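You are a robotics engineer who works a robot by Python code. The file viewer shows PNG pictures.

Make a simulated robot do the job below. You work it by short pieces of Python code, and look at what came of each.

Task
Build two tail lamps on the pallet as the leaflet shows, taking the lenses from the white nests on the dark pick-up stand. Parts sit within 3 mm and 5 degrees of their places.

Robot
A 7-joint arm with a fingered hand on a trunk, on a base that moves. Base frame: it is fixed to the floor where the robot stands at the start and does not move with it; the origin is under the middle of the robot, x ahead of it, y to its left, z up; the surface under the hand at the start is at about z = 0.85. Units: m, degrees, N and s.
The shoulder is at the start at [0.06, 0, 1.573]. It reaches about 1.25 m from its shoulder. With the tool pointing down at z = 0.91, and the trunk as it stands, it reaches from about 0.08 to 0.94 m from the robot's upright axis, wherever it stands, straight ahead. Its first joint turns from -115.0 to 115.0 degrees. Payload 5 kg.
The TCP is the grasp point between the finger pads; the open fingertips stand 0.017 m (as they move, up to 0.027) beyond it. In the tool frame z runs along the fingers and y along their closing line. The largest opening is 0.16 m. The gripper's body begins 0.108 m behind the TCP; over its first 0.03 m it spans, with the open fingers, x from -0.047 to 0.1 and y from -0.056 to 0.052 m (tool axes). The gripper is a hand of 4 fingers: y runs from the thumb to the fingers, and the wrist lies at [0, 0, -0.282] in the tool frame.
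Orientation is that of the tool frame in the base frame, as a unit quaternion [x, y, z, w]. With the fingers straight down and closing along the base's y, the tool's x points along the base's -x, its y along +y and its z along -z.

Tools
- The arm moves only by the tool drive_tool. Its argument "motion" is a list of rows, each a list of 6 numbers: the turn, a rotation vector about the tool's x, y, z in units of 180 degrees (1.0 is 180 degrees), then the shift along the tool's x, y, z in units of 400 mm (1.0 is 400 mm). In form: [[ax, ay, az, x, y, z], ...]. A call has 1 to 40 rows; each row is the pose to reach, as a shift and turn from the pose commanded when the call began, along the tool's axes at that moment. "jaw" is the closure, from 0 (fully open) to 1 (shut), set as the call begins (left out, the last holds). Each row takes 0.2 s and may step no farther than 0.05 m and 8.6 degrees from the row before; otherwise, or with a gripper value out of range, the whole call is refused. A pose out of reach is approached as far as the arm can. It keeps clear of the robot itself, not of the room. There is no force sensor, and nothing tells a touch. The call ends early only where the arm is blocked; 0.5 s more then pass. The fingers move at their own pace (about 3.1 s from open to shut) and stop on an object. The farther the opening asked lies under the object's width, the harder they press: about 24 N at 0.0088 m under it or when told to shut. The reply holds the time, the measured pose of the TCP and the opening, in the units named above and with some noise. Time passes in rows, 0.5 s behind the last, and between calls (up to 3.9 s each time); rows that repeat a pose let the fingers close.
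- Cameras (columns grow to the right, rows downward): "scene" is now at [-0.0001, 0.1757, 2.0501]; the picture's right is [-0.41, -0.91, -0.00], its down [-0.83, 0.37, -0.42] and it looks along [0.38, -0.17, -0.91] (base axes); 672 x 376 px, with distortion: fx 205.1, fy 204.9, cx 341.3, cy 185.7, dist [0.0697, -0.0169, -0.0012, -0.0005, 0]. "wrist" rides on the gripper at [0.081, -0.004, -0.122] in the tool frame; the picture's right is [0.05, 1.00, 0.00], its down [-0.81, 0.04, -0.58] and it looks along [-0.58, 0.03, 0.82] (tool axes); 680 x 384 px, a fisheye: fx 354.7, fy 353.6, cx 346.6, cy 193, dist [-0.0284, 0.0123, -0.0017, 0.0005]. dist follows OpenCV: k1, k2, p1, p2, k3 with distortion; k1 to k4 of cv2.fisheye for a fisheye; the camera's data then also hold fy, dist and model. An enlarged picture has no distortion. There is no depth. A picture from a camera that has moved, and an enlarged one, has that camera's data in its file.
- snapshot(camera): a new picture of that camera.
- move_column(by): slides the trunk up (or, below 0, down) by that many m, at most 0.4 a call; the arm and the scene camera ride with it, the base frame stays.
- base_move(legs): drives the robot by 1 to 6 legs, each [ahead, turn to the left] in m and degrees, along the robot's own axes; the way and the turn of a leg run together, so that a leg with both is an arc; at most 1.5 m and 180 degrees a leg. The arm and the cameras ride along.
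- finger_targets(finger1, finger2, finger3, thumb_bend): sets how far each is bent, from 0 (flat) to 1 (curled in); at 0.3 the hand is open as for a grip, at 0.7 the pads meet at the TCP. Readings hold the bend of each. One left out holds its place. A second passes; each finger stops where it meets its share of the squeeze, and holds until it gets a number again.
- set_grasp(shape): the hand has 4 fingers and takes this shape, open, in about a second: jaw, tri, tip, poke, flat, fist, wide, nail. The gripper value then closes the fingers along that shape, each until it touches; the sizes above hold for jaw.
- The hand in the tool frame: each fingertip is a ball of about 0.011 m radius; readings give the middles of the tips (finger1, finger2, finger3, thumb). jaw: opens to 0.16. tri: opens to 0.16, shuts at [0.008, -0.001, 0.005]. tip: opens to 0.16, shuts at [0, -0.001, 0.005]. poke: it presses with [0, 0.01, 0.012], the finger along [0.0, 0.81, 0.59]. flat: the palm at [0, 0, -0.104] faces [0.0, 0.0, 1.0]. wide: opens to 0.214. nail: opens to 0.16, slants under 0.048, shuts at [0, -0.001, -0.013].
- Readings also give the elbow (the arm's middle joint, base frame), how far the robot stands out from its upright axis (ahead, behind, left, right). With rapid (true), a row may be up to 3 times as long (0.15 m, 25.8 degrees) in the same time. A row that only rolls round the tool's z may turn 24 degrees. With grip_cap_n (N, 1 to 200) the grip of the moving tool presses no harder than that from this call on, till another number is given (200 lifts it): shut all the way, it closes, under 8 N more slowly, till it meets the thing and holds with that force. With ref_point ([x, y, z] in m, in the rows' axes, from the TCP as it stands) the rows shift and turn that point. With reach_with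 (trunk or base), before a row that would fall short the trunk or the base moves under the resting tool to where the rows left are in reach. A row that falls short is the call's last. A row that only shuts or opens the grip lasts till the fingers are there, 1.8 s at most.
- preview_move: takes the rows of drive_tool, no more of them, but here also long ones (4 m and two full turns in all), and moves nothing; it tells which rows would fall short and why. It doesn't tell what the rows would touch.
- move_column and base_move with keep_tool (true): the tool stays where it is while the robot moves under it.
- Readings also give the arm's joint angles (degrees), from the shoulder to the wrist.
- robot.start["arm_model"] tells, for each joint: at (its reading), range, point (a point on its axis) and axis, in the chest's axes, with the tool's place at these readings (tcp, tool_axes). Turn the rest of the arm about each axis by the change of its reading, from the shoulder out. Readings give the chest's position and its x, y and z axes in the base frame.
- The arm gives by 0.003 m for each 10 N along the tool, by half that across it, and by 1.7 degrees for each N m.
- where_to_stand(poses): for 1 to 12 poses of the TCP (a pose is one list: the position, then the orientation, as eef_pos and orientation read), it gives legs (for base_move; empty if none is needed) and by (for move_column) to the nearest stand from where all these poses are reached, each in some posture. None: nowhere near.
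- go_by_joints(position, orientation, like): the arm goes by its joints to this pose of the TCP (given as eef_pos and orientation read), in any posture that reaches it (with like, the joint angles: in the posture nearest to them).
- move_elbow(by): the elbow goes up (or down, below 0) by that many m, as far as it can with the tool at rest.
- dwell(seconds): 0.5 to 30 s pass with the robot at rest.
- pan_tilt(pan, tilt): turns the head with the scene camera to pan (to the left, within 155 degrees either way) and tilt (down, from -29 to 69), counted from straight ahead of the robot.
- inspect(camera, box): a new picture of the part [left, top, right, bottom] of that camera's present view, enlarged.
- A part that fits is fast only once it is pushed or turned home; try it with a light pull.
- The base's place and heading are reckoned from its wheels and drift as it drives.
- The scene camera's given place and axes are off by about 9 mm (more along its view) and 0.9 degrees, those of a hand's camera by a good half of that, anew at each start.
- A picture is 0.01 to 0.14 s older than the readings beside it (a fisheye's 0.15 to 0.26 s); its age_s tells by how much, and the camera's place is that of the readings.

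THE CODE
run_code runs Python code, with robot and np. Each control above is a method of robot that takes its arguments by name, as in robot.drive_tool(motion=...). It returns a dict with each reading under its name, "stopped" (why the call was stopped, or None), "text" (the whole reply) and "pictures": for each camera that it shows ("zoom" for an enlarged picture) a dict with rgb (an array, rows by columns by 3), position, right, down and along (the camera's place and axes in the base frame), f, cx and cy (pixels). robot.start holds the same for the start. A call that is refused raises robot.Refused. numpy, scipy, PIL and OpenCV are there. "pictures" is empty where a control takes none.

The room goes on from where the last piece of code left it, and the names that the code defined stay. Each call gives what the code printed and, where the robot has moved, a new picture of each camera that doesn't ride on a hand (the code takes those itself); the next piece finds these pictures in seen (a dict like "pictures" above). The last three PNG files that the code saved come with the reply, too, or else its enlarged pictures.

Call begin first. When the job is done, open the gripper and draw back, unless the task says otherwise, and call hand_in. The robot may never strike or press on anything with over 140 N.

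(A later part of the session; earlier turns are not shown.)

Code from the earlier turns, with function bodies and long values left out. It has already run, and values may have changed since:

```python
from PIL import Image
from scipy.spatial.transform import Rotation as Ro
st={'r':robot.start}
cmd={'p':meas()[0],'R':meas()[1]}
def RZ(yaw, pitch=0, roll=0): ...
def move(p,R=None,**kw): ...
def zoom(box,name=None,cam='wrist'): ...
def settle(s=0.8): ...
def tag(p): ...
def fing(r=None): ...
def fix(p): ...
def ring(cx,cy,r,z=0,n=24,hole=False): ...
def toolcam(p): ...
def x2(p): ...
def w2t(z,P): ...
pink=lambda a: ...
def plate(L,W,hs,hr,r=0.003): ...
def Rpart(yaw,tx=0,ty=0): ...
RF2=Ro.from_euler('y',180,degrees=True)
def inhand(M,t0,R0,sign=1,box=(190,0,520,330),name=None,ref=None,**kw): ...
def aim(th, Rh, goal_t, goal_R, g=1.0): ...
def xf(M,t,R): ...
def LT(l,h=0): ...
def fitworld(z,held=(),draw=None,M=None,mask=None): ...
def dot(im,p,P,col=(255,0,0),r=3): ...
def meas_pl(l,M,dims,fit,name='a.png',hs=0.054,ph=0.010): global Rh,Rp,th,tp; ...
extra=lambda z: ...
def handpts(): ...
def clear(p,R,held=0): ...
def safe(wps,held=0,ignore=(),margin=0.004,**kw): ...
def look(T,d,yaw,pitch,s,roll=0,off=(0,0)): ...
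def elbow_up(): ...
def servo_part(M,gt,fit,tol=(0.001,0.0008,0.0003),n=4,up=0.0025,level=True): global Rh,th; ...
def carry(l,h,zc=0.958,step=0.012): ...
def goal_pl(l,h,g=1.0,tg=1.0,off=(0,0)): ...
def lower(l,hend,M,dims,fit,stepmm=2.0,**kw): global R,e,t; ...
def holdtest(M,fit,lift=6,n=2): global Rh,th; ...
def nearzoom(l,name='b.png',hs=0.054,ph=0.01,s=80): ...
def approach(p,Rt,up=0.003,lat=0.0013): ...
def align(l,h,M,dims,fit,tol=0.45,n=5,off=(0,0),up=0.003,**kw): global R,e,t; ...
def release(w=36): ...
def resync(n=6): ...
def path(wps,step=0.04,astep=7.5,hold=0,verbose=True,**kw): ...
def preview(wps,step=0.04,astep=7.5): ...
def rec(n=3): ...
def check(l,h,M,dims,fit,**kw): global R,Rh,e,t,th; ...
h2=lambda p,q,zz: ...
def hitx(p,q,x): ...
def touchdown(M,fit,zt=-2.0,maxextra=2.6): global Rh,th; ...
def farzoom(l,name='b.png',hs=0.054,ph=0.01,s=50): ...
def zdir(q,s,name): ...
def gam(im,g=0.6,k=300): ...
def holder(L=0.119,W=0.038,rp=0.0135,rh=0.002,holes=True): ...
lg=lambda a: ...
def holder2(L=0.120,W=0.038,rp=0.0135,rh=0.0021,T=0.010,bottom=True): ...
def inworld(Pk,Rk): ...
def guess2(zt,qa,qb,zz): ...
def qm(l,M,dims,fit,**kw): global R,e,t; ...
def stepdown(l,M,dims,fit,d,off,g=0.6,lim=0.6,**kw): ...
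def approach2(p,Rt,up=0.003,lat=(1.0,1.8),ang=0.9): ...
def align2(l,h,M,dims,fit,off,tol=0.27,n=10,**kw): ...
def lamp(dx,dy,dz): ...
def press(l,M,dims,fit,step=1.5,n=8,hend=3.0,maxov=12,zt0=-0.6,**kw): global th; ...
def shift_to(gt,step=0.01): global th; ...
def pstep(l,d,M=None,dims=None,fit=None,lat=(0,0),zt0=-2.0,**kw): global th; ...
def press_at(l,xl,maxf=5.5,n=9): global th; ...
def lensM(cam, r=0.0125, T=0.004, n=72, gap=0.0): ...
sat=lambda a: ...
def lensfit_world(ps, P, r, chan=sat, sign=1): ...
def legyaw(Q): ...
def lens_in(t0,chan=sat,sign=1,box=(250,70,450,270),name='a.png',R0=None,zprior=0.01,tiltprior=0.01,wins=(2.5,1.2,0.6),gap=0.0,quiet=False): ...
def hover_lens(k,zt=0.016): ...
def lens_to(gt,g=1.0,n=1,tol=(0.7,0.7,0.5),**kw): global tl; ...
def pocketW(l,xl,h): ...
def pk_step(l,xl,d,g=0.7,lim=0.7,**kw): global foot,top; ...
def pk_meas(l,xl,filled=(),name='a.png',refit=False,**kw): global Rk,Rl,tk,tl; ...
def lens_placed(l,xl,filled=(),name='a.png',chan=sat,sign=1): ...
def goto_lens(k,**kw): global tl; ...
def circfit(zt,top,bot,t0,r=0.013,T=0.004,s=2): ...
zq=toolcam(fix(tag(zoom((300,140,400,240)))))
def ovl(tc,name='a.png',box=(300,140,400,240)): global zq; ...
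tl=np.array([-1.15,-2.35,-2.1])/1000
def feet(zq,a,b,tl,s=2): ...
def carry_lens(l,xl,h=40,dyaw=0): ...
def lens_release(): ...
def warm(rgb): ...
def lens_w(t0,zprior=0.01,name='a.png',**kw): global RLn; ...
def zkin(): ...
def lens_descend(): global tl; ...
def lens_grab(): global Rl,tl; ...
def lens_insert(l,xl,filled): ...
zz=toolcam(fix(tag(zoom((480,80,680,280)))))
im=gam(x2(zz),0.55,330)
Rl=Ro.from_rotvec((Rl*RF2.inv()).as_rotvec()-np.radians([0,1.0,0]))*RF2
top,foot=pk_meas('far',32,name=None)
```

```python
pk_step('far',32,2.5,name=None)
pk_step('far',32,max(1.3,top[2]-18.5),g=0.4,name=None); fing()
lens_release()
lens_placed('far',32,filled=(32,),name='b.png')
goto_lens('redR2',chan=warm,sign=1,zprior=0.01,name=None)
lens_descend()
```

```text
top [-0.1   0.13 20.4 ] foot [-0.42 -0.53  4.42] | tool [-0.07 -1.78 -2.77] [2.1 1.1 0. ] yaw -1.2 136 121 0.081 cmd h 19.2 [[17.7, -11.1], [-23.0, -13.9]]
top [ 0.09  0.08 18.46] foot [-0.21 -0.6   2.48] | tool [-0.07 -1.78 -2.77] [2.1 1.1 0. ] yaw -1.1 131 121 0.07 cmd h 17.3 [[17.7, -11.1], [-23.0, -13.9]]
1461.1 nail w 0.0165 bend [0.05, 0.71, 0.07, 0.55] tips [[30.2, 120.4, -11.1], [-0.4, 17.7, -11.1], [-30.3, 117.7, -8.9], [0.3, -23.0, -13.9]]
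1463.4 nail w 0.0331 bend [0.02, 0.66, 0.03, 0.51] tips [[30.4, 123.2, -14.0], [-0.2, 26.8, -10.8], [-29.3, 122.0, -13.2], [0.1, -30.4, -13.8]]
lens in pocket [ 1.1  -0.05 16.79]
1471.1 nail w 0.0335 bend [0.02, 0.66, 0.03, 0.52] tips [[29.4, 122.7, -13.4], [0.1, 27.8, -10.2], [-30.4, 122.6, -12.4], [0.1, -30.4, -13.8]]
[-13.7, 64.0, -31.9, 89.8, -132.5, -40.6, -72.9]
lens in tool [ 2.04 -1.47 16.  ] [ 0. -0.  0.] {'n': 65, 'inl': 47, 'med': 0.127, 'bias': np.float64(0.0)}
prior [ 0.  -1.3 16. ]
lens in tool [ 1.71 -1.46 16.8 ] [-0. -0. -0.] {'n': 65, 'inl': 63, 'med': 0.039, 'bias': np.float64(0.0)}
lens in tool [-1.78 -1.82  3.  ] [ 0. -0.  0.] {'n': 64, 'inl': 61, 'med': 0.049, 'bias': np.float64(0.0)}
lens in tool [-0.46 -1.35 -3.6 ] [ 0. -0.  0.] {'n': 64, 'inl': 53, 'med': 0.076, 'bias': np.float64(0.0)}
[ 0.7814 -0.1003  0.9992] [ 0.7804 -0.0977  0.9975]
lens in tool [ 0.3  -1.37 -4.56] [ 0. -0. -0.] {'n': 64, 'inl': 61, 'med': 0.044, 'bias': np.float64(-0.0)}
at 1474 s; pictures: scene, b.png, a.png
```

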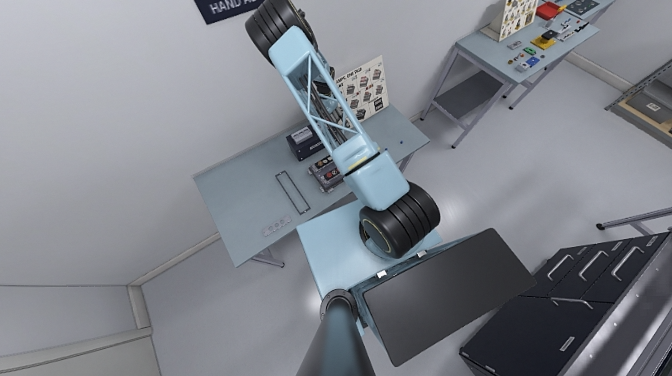

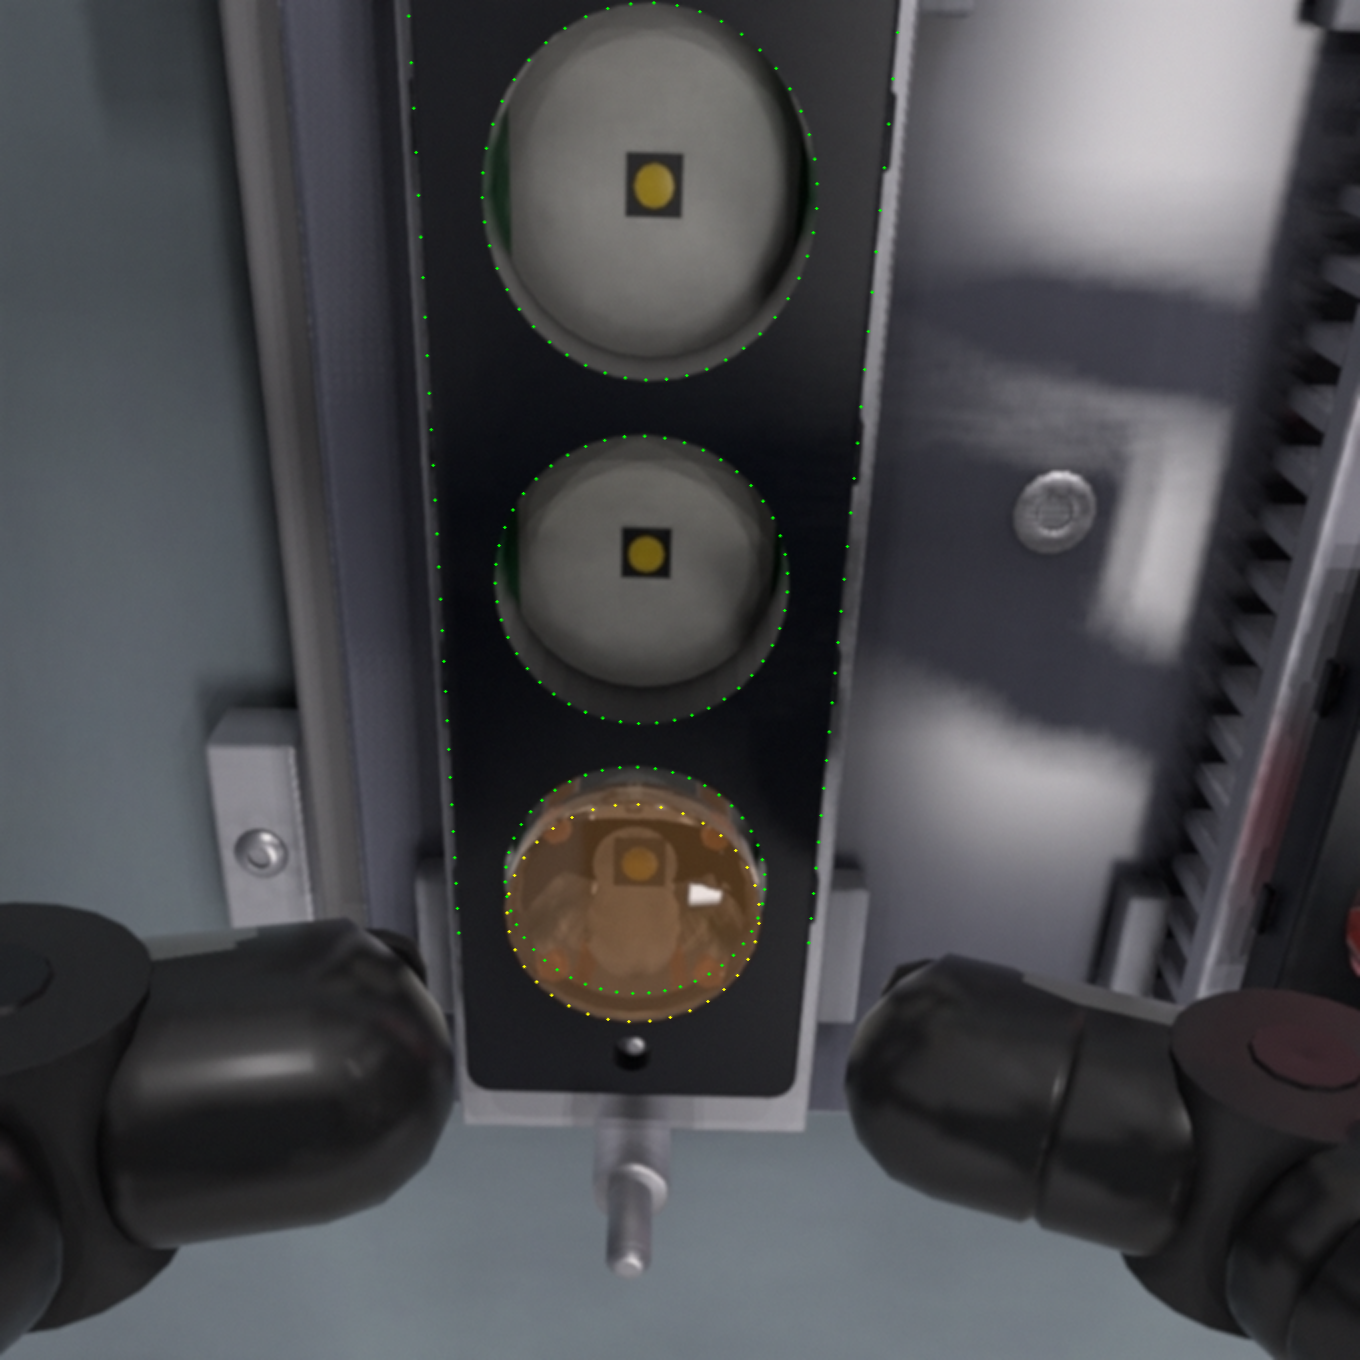

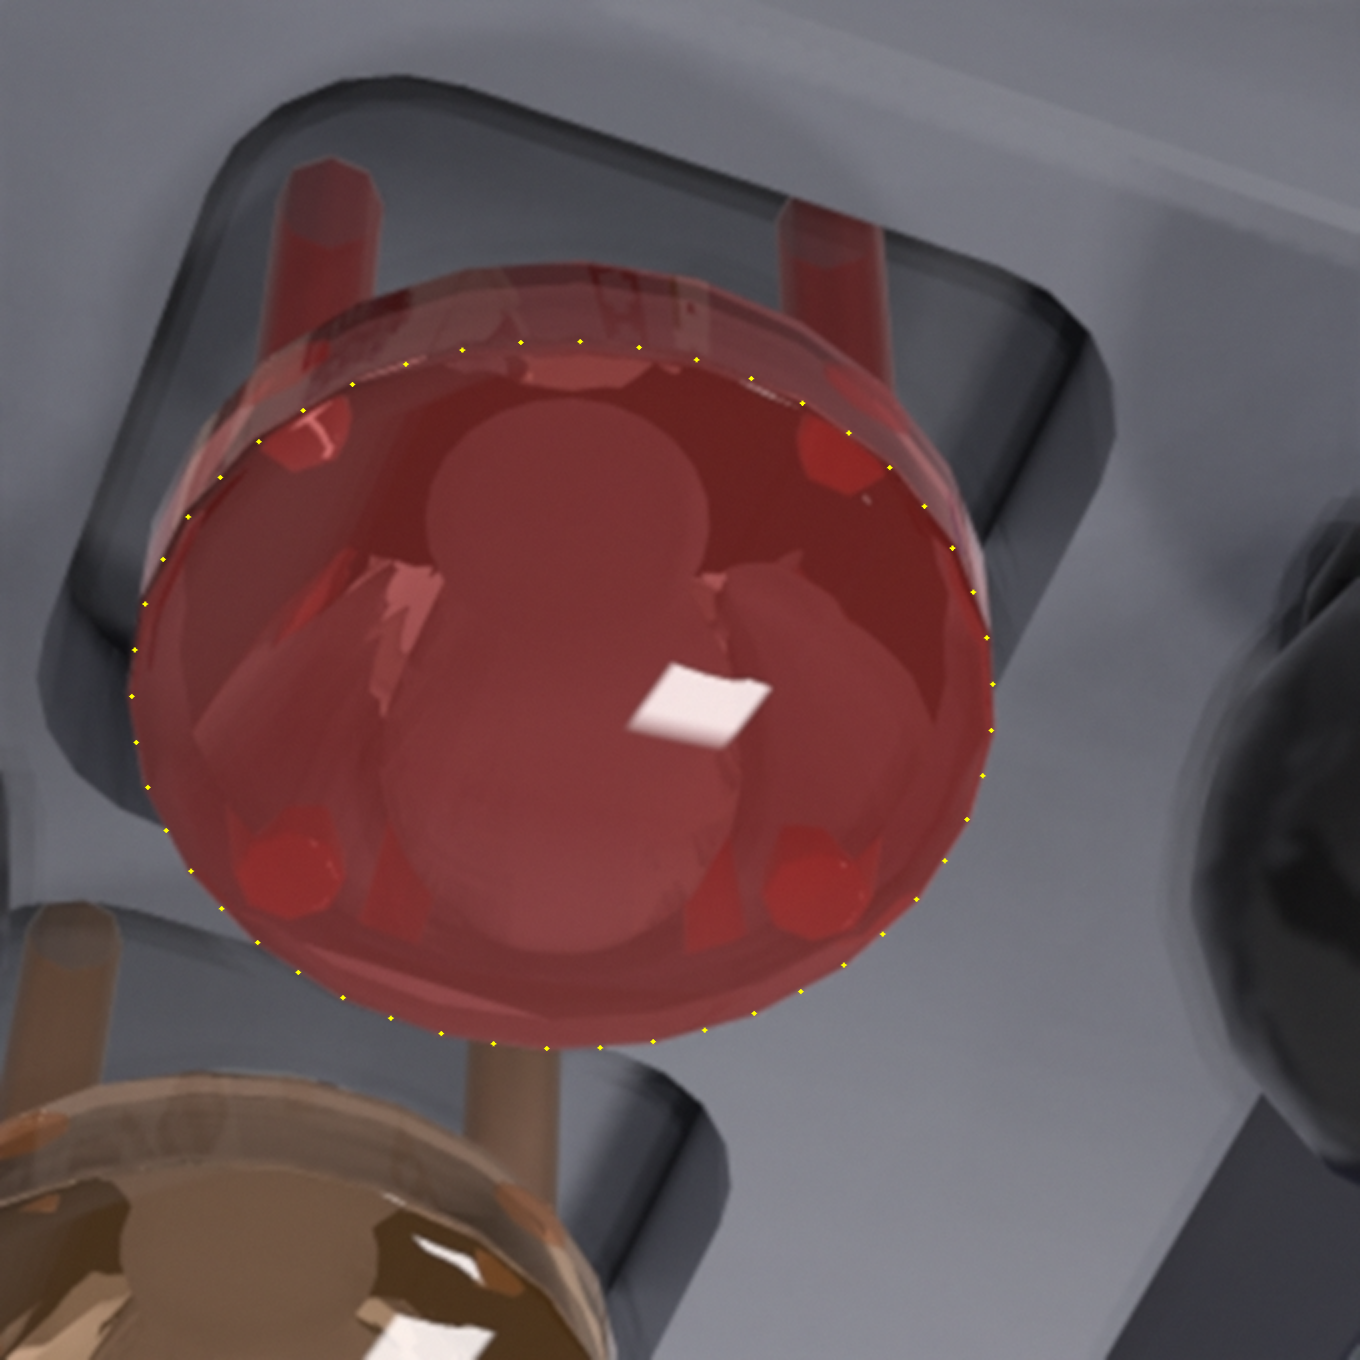

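```python
ok=lens_grab(); print(ok)
```

```text
1477.7 nail w 0.0179 bend [0.08, 0.72, 0.09, 0.55] tips [[29.9, 115.7, -7.4], [-0.2, 17.7, -12.2], [-30.9, 116.8, -9.4], [-0.6, -23.5, -14.8]]
lens in tool [ 0.46 -2.3  -3.6 ] [-0. -0. -0.] {'n': 39, 'inl': 36, 'med': 0.074, 'bias': np.float64(0.0)}
1480.3 nail w 0.0173 bend [0.05, 0.71, 0.09, 0.55] tips [[30.5, 118.5, -9.1], [-0.1, 18.0, -11.3], [-30.9, 116.8, -9.4], [-0.2, -22.8, -13.6]]
lens in tool [ 1.1  -1.74 -3.6 ] [ 0. -0.  0.] {'n': 36, 'inl': 31, 'med': 0.104, 'bias': np.float64(0.0)}
lens in tool [ 1.14 -1.72 -3.6 ] [ 0. -0.  0.] {'n': 30, 'inl': 28, 'med': 0.056, 'bias': np.float64(-0.0)}
1485.2 nail w 0.0173 bend [0.05, 0.71, 0.09, 0.55] tips [[30.5, 118.5, -9.1], [-0.1, 18.0, -11.3], [-30.9, 116.8, -9.4], [-0.2, -22.8, -13.6]]
lens in tool [ 0.53 -1.76 -2.61] [ 0. -0.  0.] {'n': 29, 'inl': 29, 'med': 0.046, 'bias': np.float64(0.0)}
True
at 1485 s; pictures: scene, a.png
```

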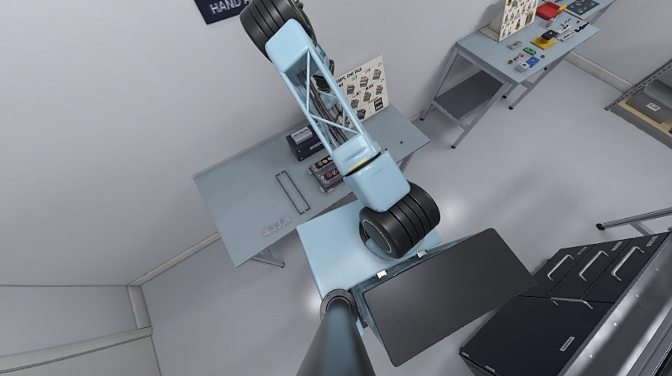

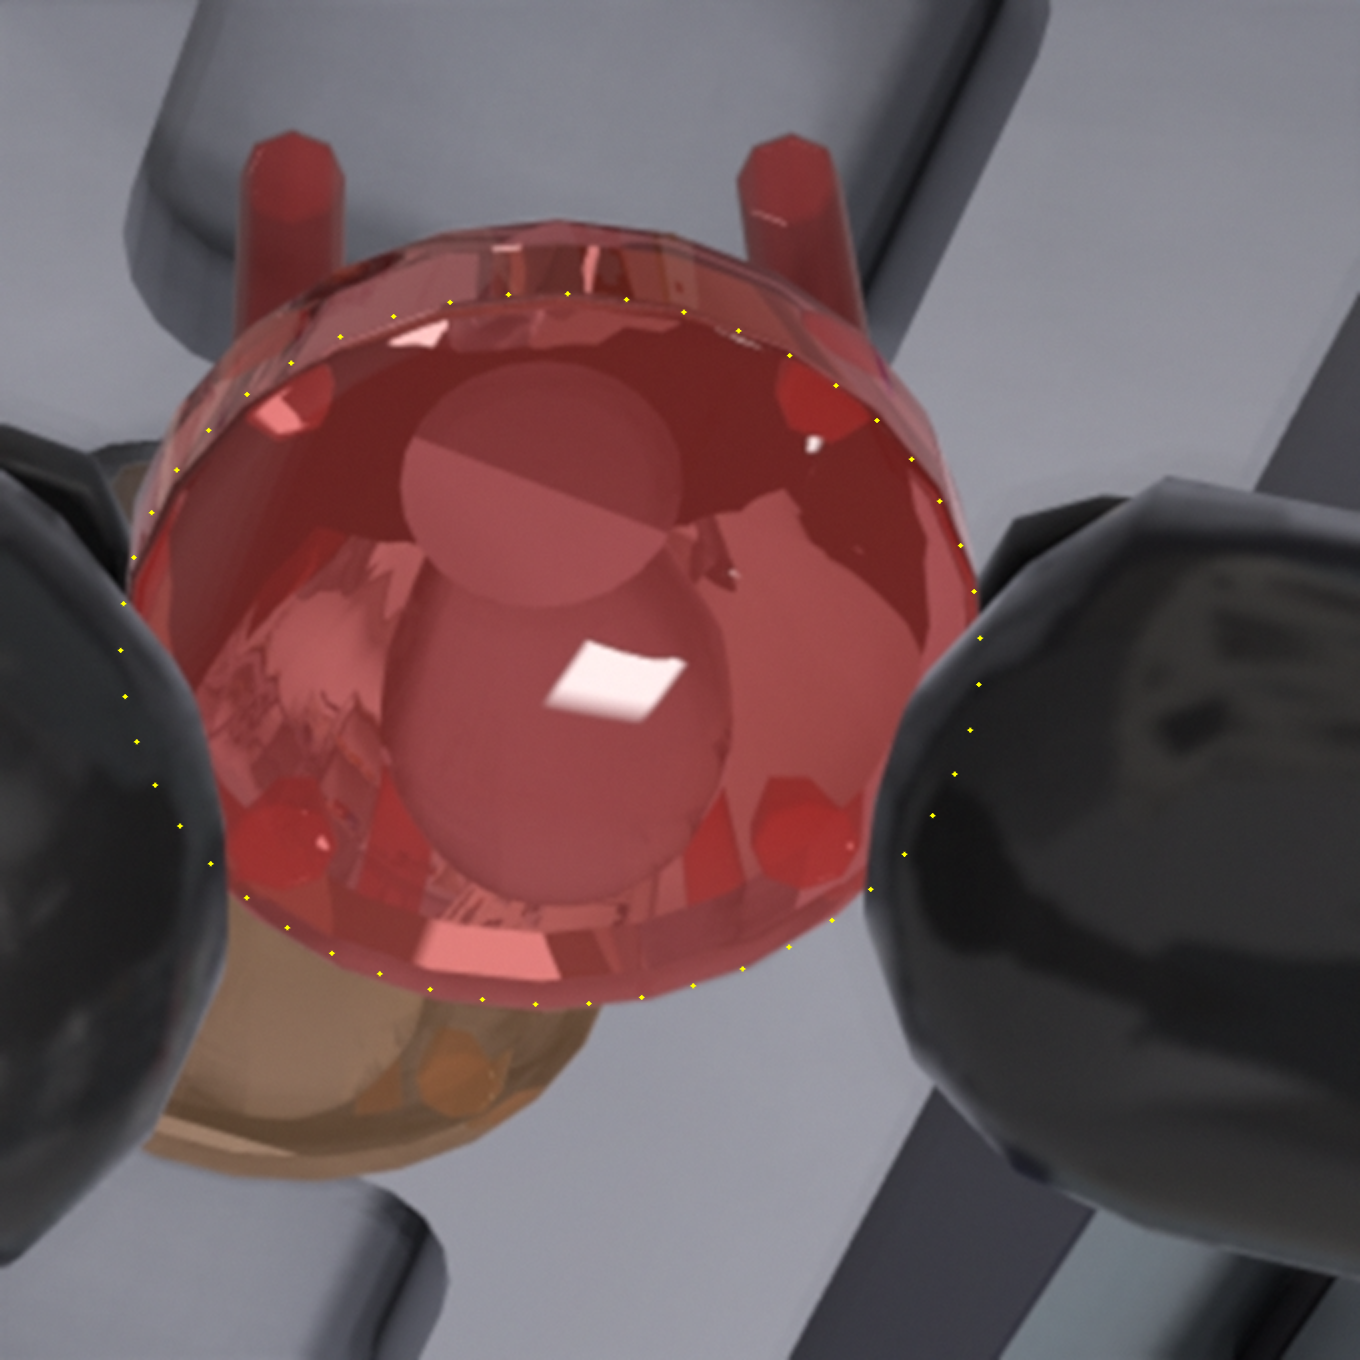

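```python
tl=np.array([0.5,-1.76,-2.9])/1000
Rl,yw=feet(zq,(292,175),(790,179),tl)
Rl=Ro.from_rotvec((Rl*RF2.inv()).as_rotvec()-np.radians([0,1.0,0]))*RF2
carry_lens('far',0,h=46,dyaw=yw+0.5)
ovl(tl*1000,'b.png')
top,foot=pk_meas('far',0,filled=(32,),name=None)
t=lens_w(tl,name=None)
if np.abs(t-tl).max()<0.0008: lens_insert('far',0,(32,)); fing()
```

```text
feet [[8.72, -10.54, 12.6], [9.34, 5.32, 12.6]] spacing 15.9 yaw -2.2 centre [ 1.29 -2.31 12.6 ]
tilt [ 2.   2.9 -0. ]
1490.6 nail w 0.0169 bend [0.05, 0.71, 0.09, 0.55] tips [[30.5, 118.5, -9.1], [-0.1, 17.3, -11.3], [-30.9, 116.8, -9.4], [-0.2, -22.8, -13.6]]
1493.1 nail w 0.0169 bend [0.05, 0.71, 0.09, 0.55] tips [[30.5, 118.5, -9.1], [-0.1, 17.3, -11.3], [-30.9, 116.8, -9.4], [-0.2, -22.8, -13.6]]
top [-0.07  1.17 44.89] foot [-0.61  0.65 28.9 ] | tool [ 0.5  -1.76 -2.9 ] [2.  1.9 0. ] yaw -2.0 117 96 0.103 cmd h 44.1 [[17.3, -11.3], [-22.8, -13.6]]
lens in tool [ 1.06 -1.97 -2.9 ] [ 0. -0. -0.] {'n': 22, 'inl': 21, 'med': 0.058, 'bias': np.float64(-0.0)}
top [ 0.13 -0.12 34.77] foot [-0.44 -0.64 18.79] | tool [ 0.5  -1.76 -2.9 ] [2.  1.9 0. ] yaw -2.1 109 94 0.099 cmd h 33.7 [[17.3, -11.3], [-22.8, -13.6]]
top [ 0.06  1.21 30.74] foot [-0.47  0.68 14.76] | tool [ 0.5  -1.76 -2.9 ] [2.  1.9 0. ] yaw -2.0 105 92 0.08 cmd h 29.7 [[17.3, -11.3], [-22.8, -13.6]]
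top [ 1.13  0.24 30.41] foot [ 0.58 -0.27 14.43] | tool [ 0.5  -1.76 -2.9 ] [2.  1.9 0. ] yaw -2.1 110 98 0.096 cmd h 29.7 [[17.3, -11.3], [-22.8, -13.6]]
top [ 0.44  0.31 26.05] foot [-0.13 -0.2  10.07] | tool [ 0.5  -1.76 -2.9 ] [2.  1.9 0. ] yaw -2.1 85 70 0.08 cmd h 25.5 [[17.3, -11.3], [-22.8, -13.6]]
top [ 0.7  -0.01 22.96] foot [ 0.14 -0.52  6.98] | tool [ 0.5  -1.76 -2.9 ] [2.  1.9 0. ] yaw -2.2 85 73 0.064 cmd h 22.0 [[17.3, -11.3], [-22.8, -13.6]]
1500.2 nail w 0.0169 bend [0.05, 0.71, 0.09, 0.55] tips [[30.5, 118.5, -9.1], [-0.1, 17.3, -11.3], [-30.9, 116.8, -9.4], [-0.2, -22.8, -13.6]]
at 1500 s; pictures: scene, b.png, a.png
```

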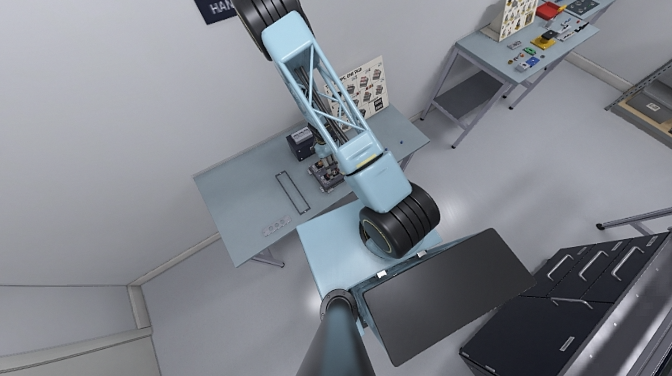

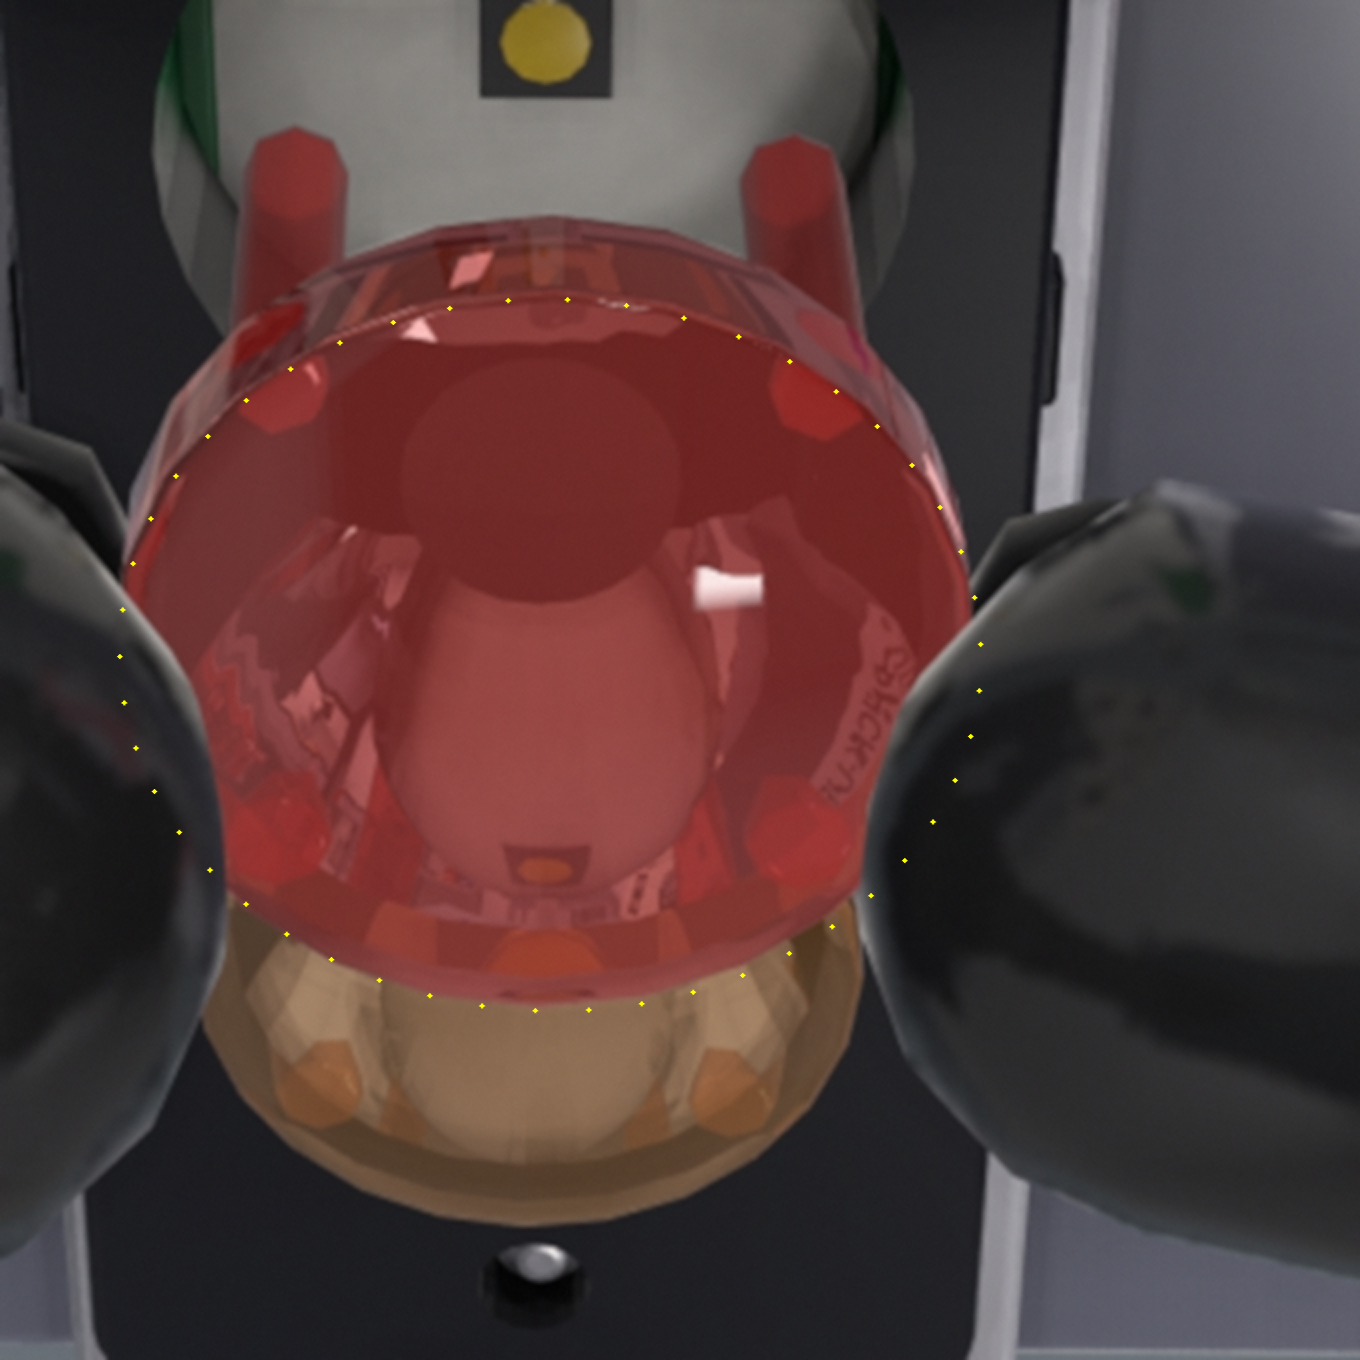

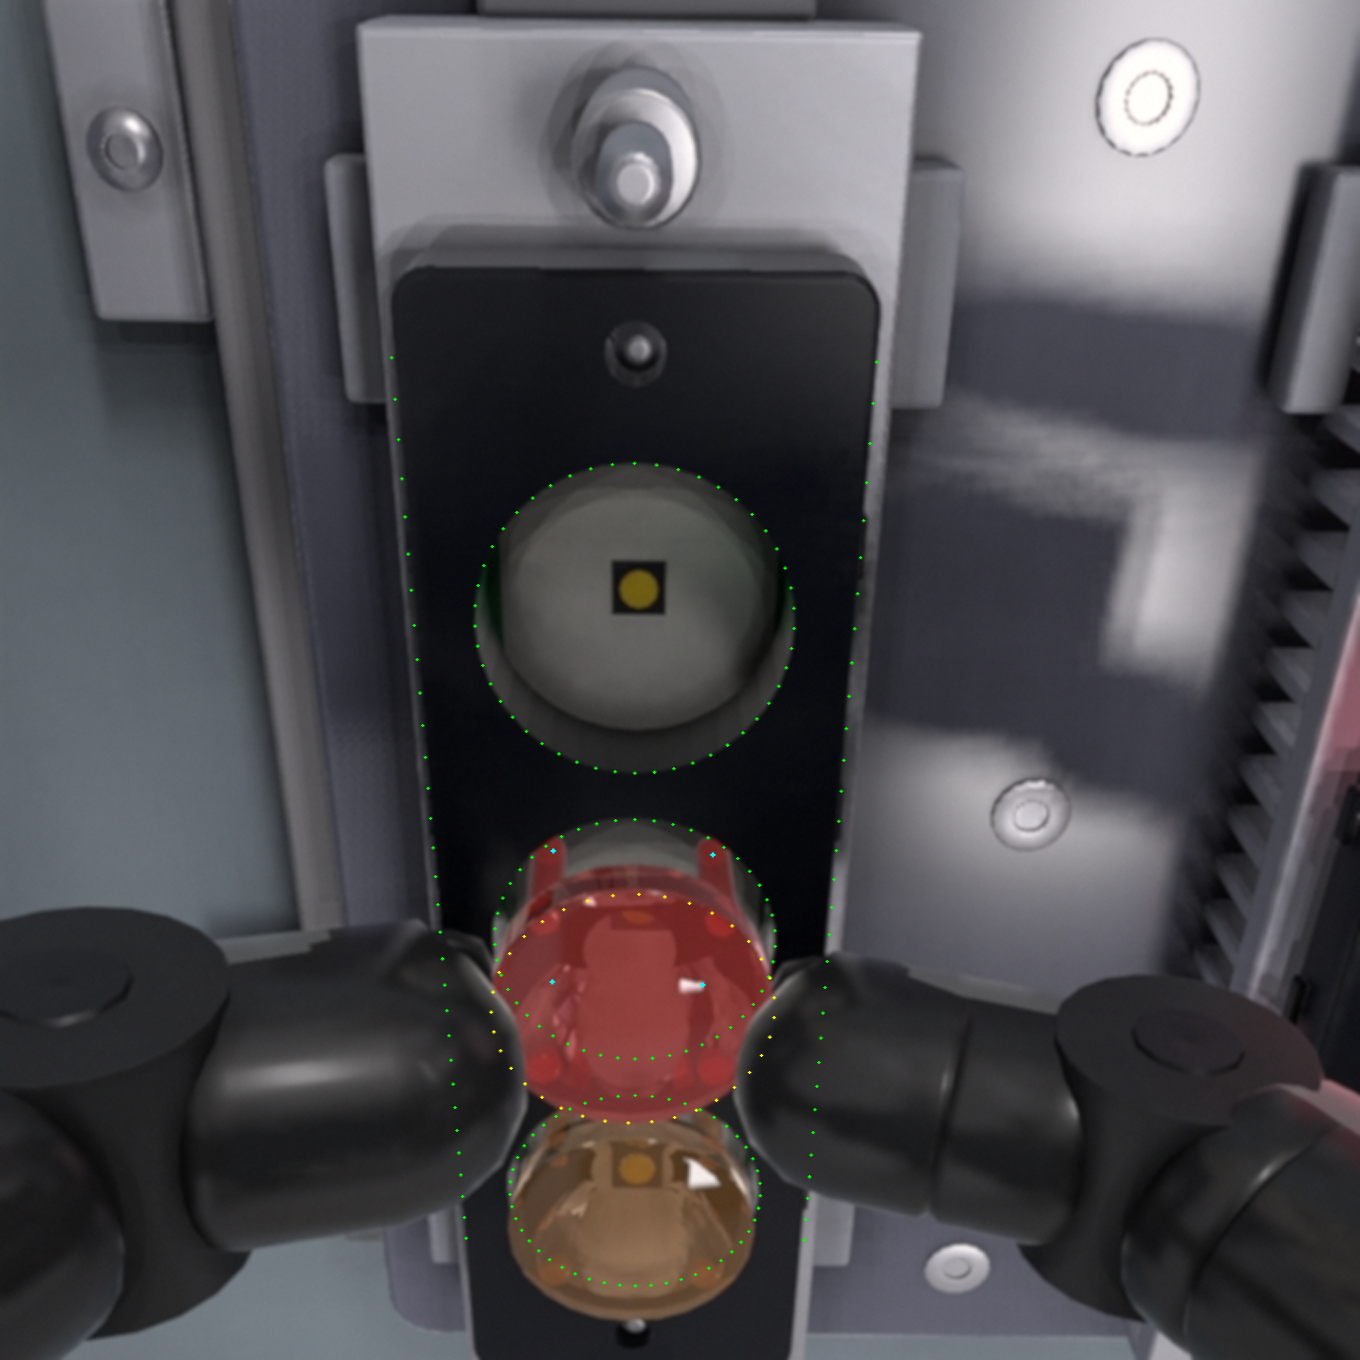

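```python
pk_step('far',0,2.5,filled=(32,),name=None)
pk_step('far',0,max(1.3,top[2]-18.5),g=0.4,filled=(32,),name=None); fing()
lens_release()
lens_placed('far',0,filled=(0,32),name='b.png')
goto_lens('amberR',chan=warm,sign=1,zprior=0.01,name=None)
lens_descend()
```

```text
top [ 0.23  0.54 20.54] foot [-0.3   0.03  4.56] | tool [ 0.5  -1.76 -2.9 ] [2.  1.9 0. ] yaw -1.9 85 78 0.07 cmd h 19.5 [[17.3, -11.3], [-22.8, -13.6]]
top [ 0.32  0.36 18.45] foot [-0.21 -0.15  2.47] | tool [ 0.5  -1.76 -2.9 ] [2.  1.9 0. ] yaw -2.1 88 81 0.071 cmd h 17.5 [[17.3, -11.3], [-22.8, -13.6]]
1502.3 nail w 0.0169 bend [0.05, 0.72, 0.09, 0.55] tips [[30.5, 118.5, -9.1], [-0.1, 17.3, -11.3], [-30.9, 116.8, -9.4], [-0.2, -22.8, -13.6]]
1504.6 nail w 0.0339 bend [0.02, 0.66, 0.02, 0.51] tips [[30.3, 124.0, -14.7], [0.0, 28.2, -10.7], [-29.8, 121.7, -12.7], [0.2, -29.9, -14.3]]
lens in pocket [-0.14  0.15 18.42]
1511.9 nail w 0.0339 bend [0.02, 0.66, 0.02, 0.51] tips [[30.3, 124.0, -14.7], [0.0, 28.2, -10.7], [-29.8, 121.7, -12.7], [0.2, -29.9, -14.3]]
[-17.5, 64.1, -33.3, 91.6, -130.2, -40.2, -63.3]
lens in tool [-0.04 -0.78 16.  ] [ 0. -0. -0.] {'n': 65, 'inl': 43, 'med': 0.113, 'bias': np.float64(0.0)}
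prior [-0.  -1.3 16. ]
lens in tool [-0.34 -0.84 16.8 ] [-0. -0.  0.] {'n': 66, 'inl': 64, 'med': 0.058, 'bias': np.float64(0.0)}
lens in tool [-0.  -2.2  3. ] [-0. -0. -0.] {'n': 66, 'inl': 60, 'med': 0.055, 'bias': np.float64(0.0)}
lens in tool [-1.24 -1.93 -3.6 ] [-0. -0. -0.] {'n': 66, 'inl': 58, 'med': 0.053, 'bias': np.float64(0.0)}
[ 0.7731 -0.0684  0.9992] [ 0.7738 -0.0673  0.9972]
lens in tool [-0.8  -1.94 -4.14] [-0. -0. -0.] {'n': 66, 'inl': 64, 'med': 0.051, 'bias': np.float64(-0.0)}
at 1515 s; pictures: scene, b.png, a.png
```

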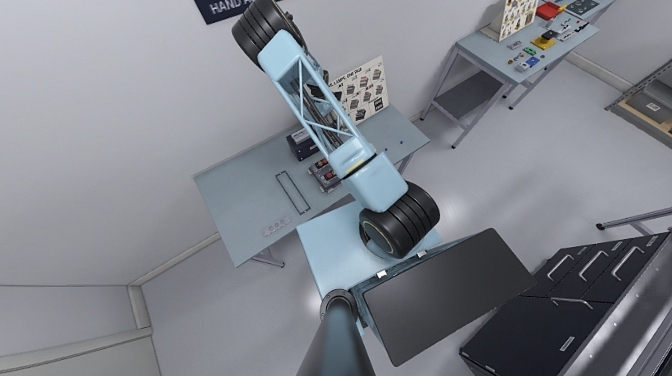

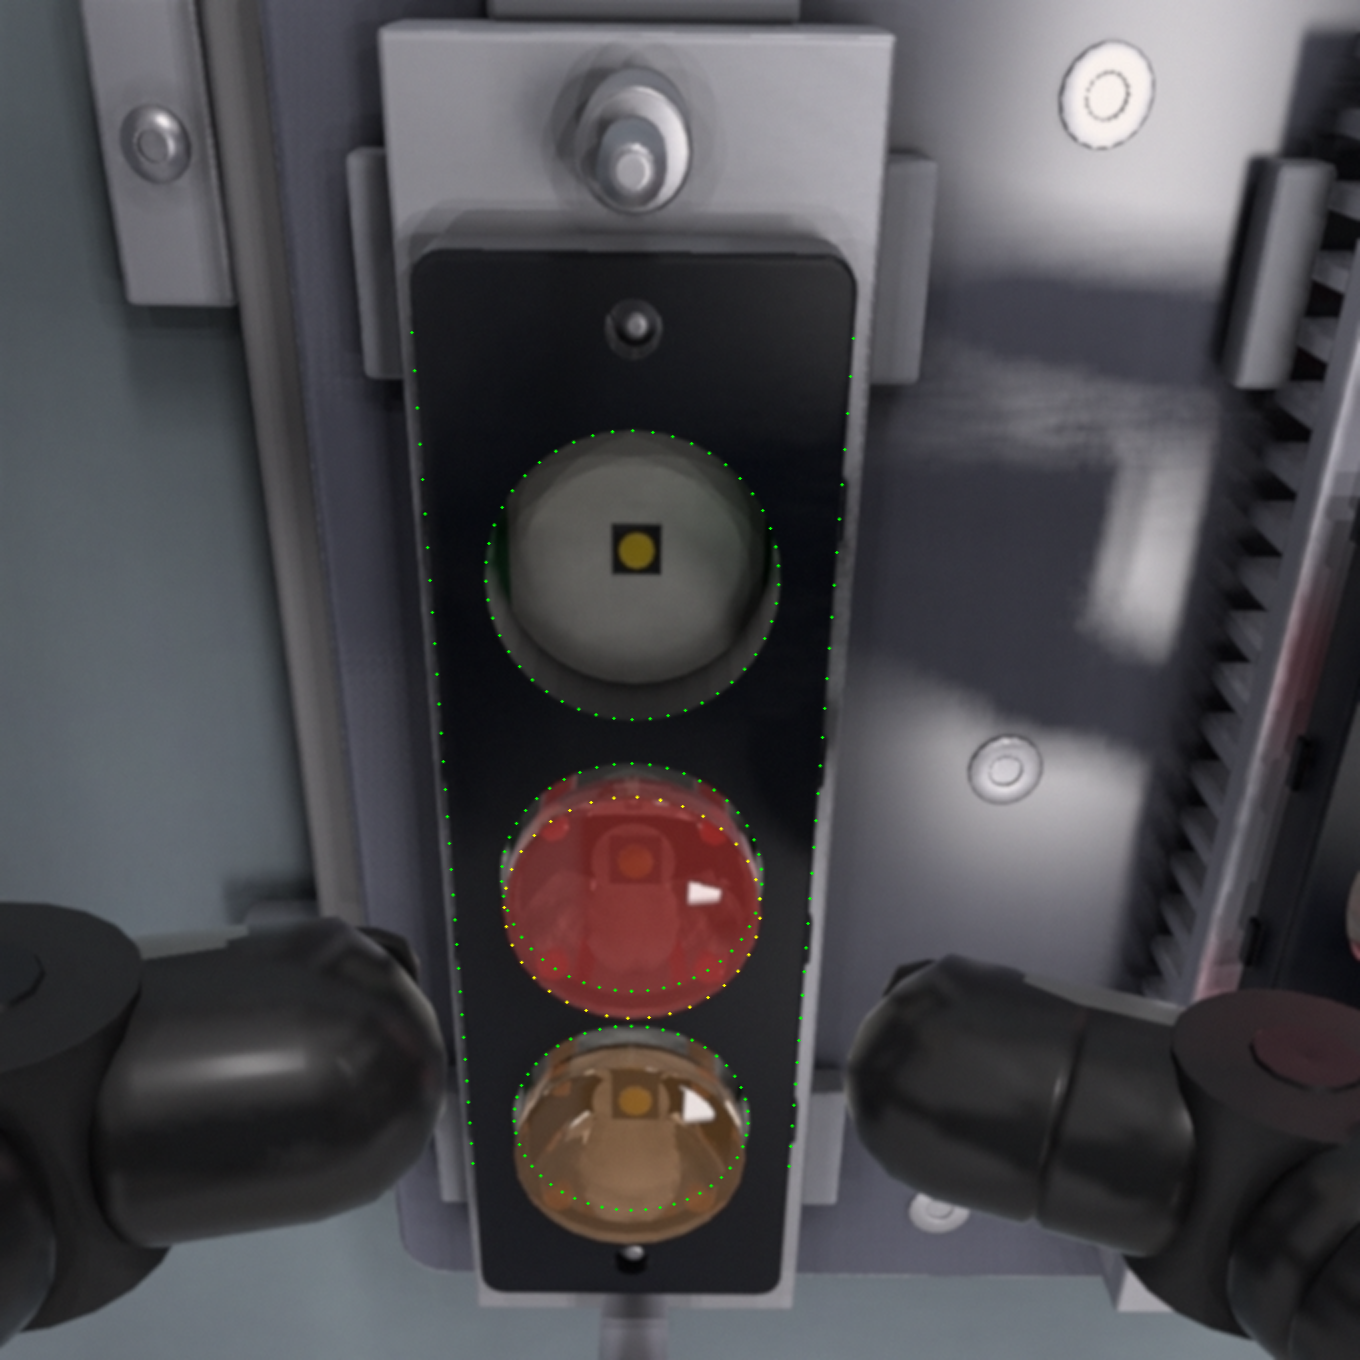

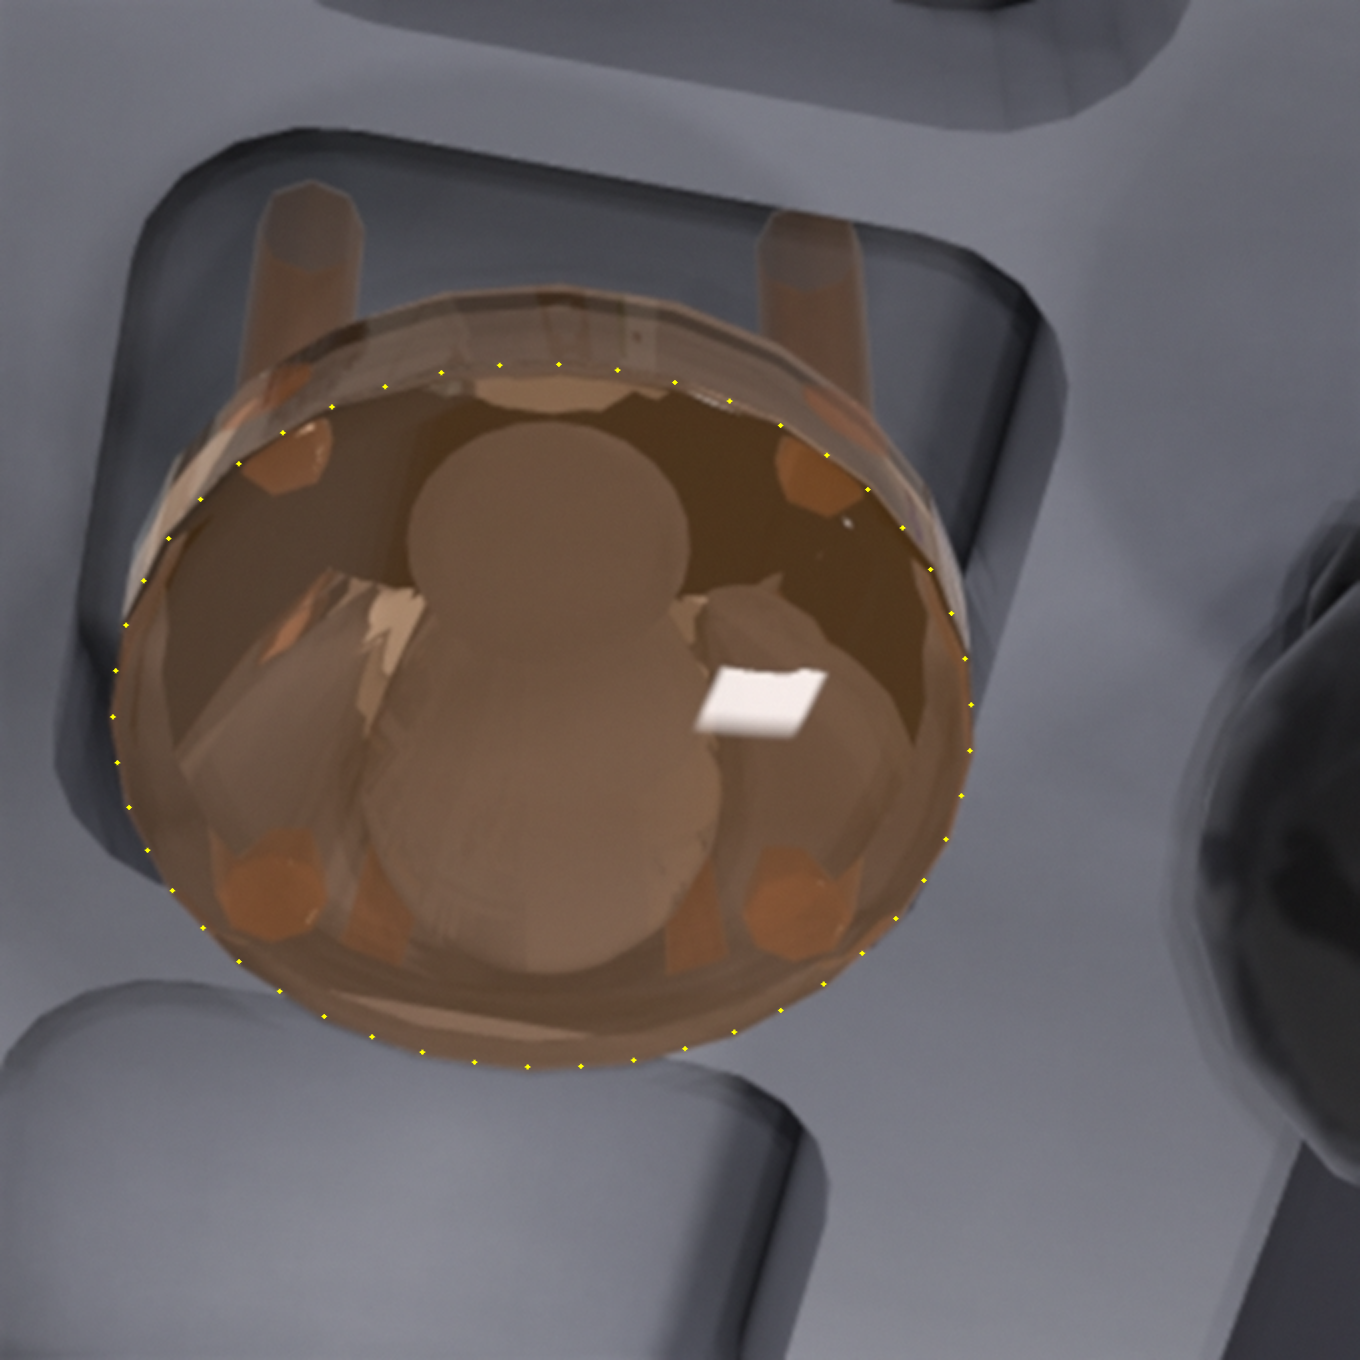

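```python
ok=lens_grab(); print(ok)
```

```text
1518.6 nail w 0.0186 bend [0.08, 0.72, 0.08, 0.54] tips [[30.7, 118.1, -8.9], [-0.2, 18.3, -12.4], [-30.1, 116.4, -7.5], [0.4, -23.5, -13.3]]
lens in tool [-1.58 -2.61 -3.6 ] [-0. -0.  0.] {'n': 38, 'inl': 32, 'med': 0.098, 'bias': np.float64(0.0)}
1521.4 nail w 0.0168 bend [0.08, 0.72, 0.08, 0.55] tips [[30.7, 118.1, -8.9], [0.5, 17.3, -11.7], [-30.1, 116.4, -7.5], [0.4, -23.5, -13.3]]
lens in tool [-0.46 -2.68 -3.6 ] [0. 0. 0.] {'n': 37, 'inl': 35, 'med': 0.067, 'bias': np.float64(-0.0)}
lens in tool [-0.48 -2.73 -3.6 ] [ 0.  0. -0.] {'n': 37, 'inl': 35, 'med': 0.084, 'bias': np.float64(-0.0)}
1526.4 nail w 0.0168 bend [0.08, 0.72, 0.08, 0.55] tips [[30.7, 118.1, -8.9], [0.5, 17.3, -11.7], [-30.1, 116.4, -7.5], [0.4, -23.5, -13.3]]
lens in tool [-1.53 -2.69 -2.  ] [ 0. -0. -0.] {'n': 37, 'inl': 24, 'med': 0.107, 'bias': np.float64(0.0)}
True
at 1526 s; pictures: scene, a.png
```

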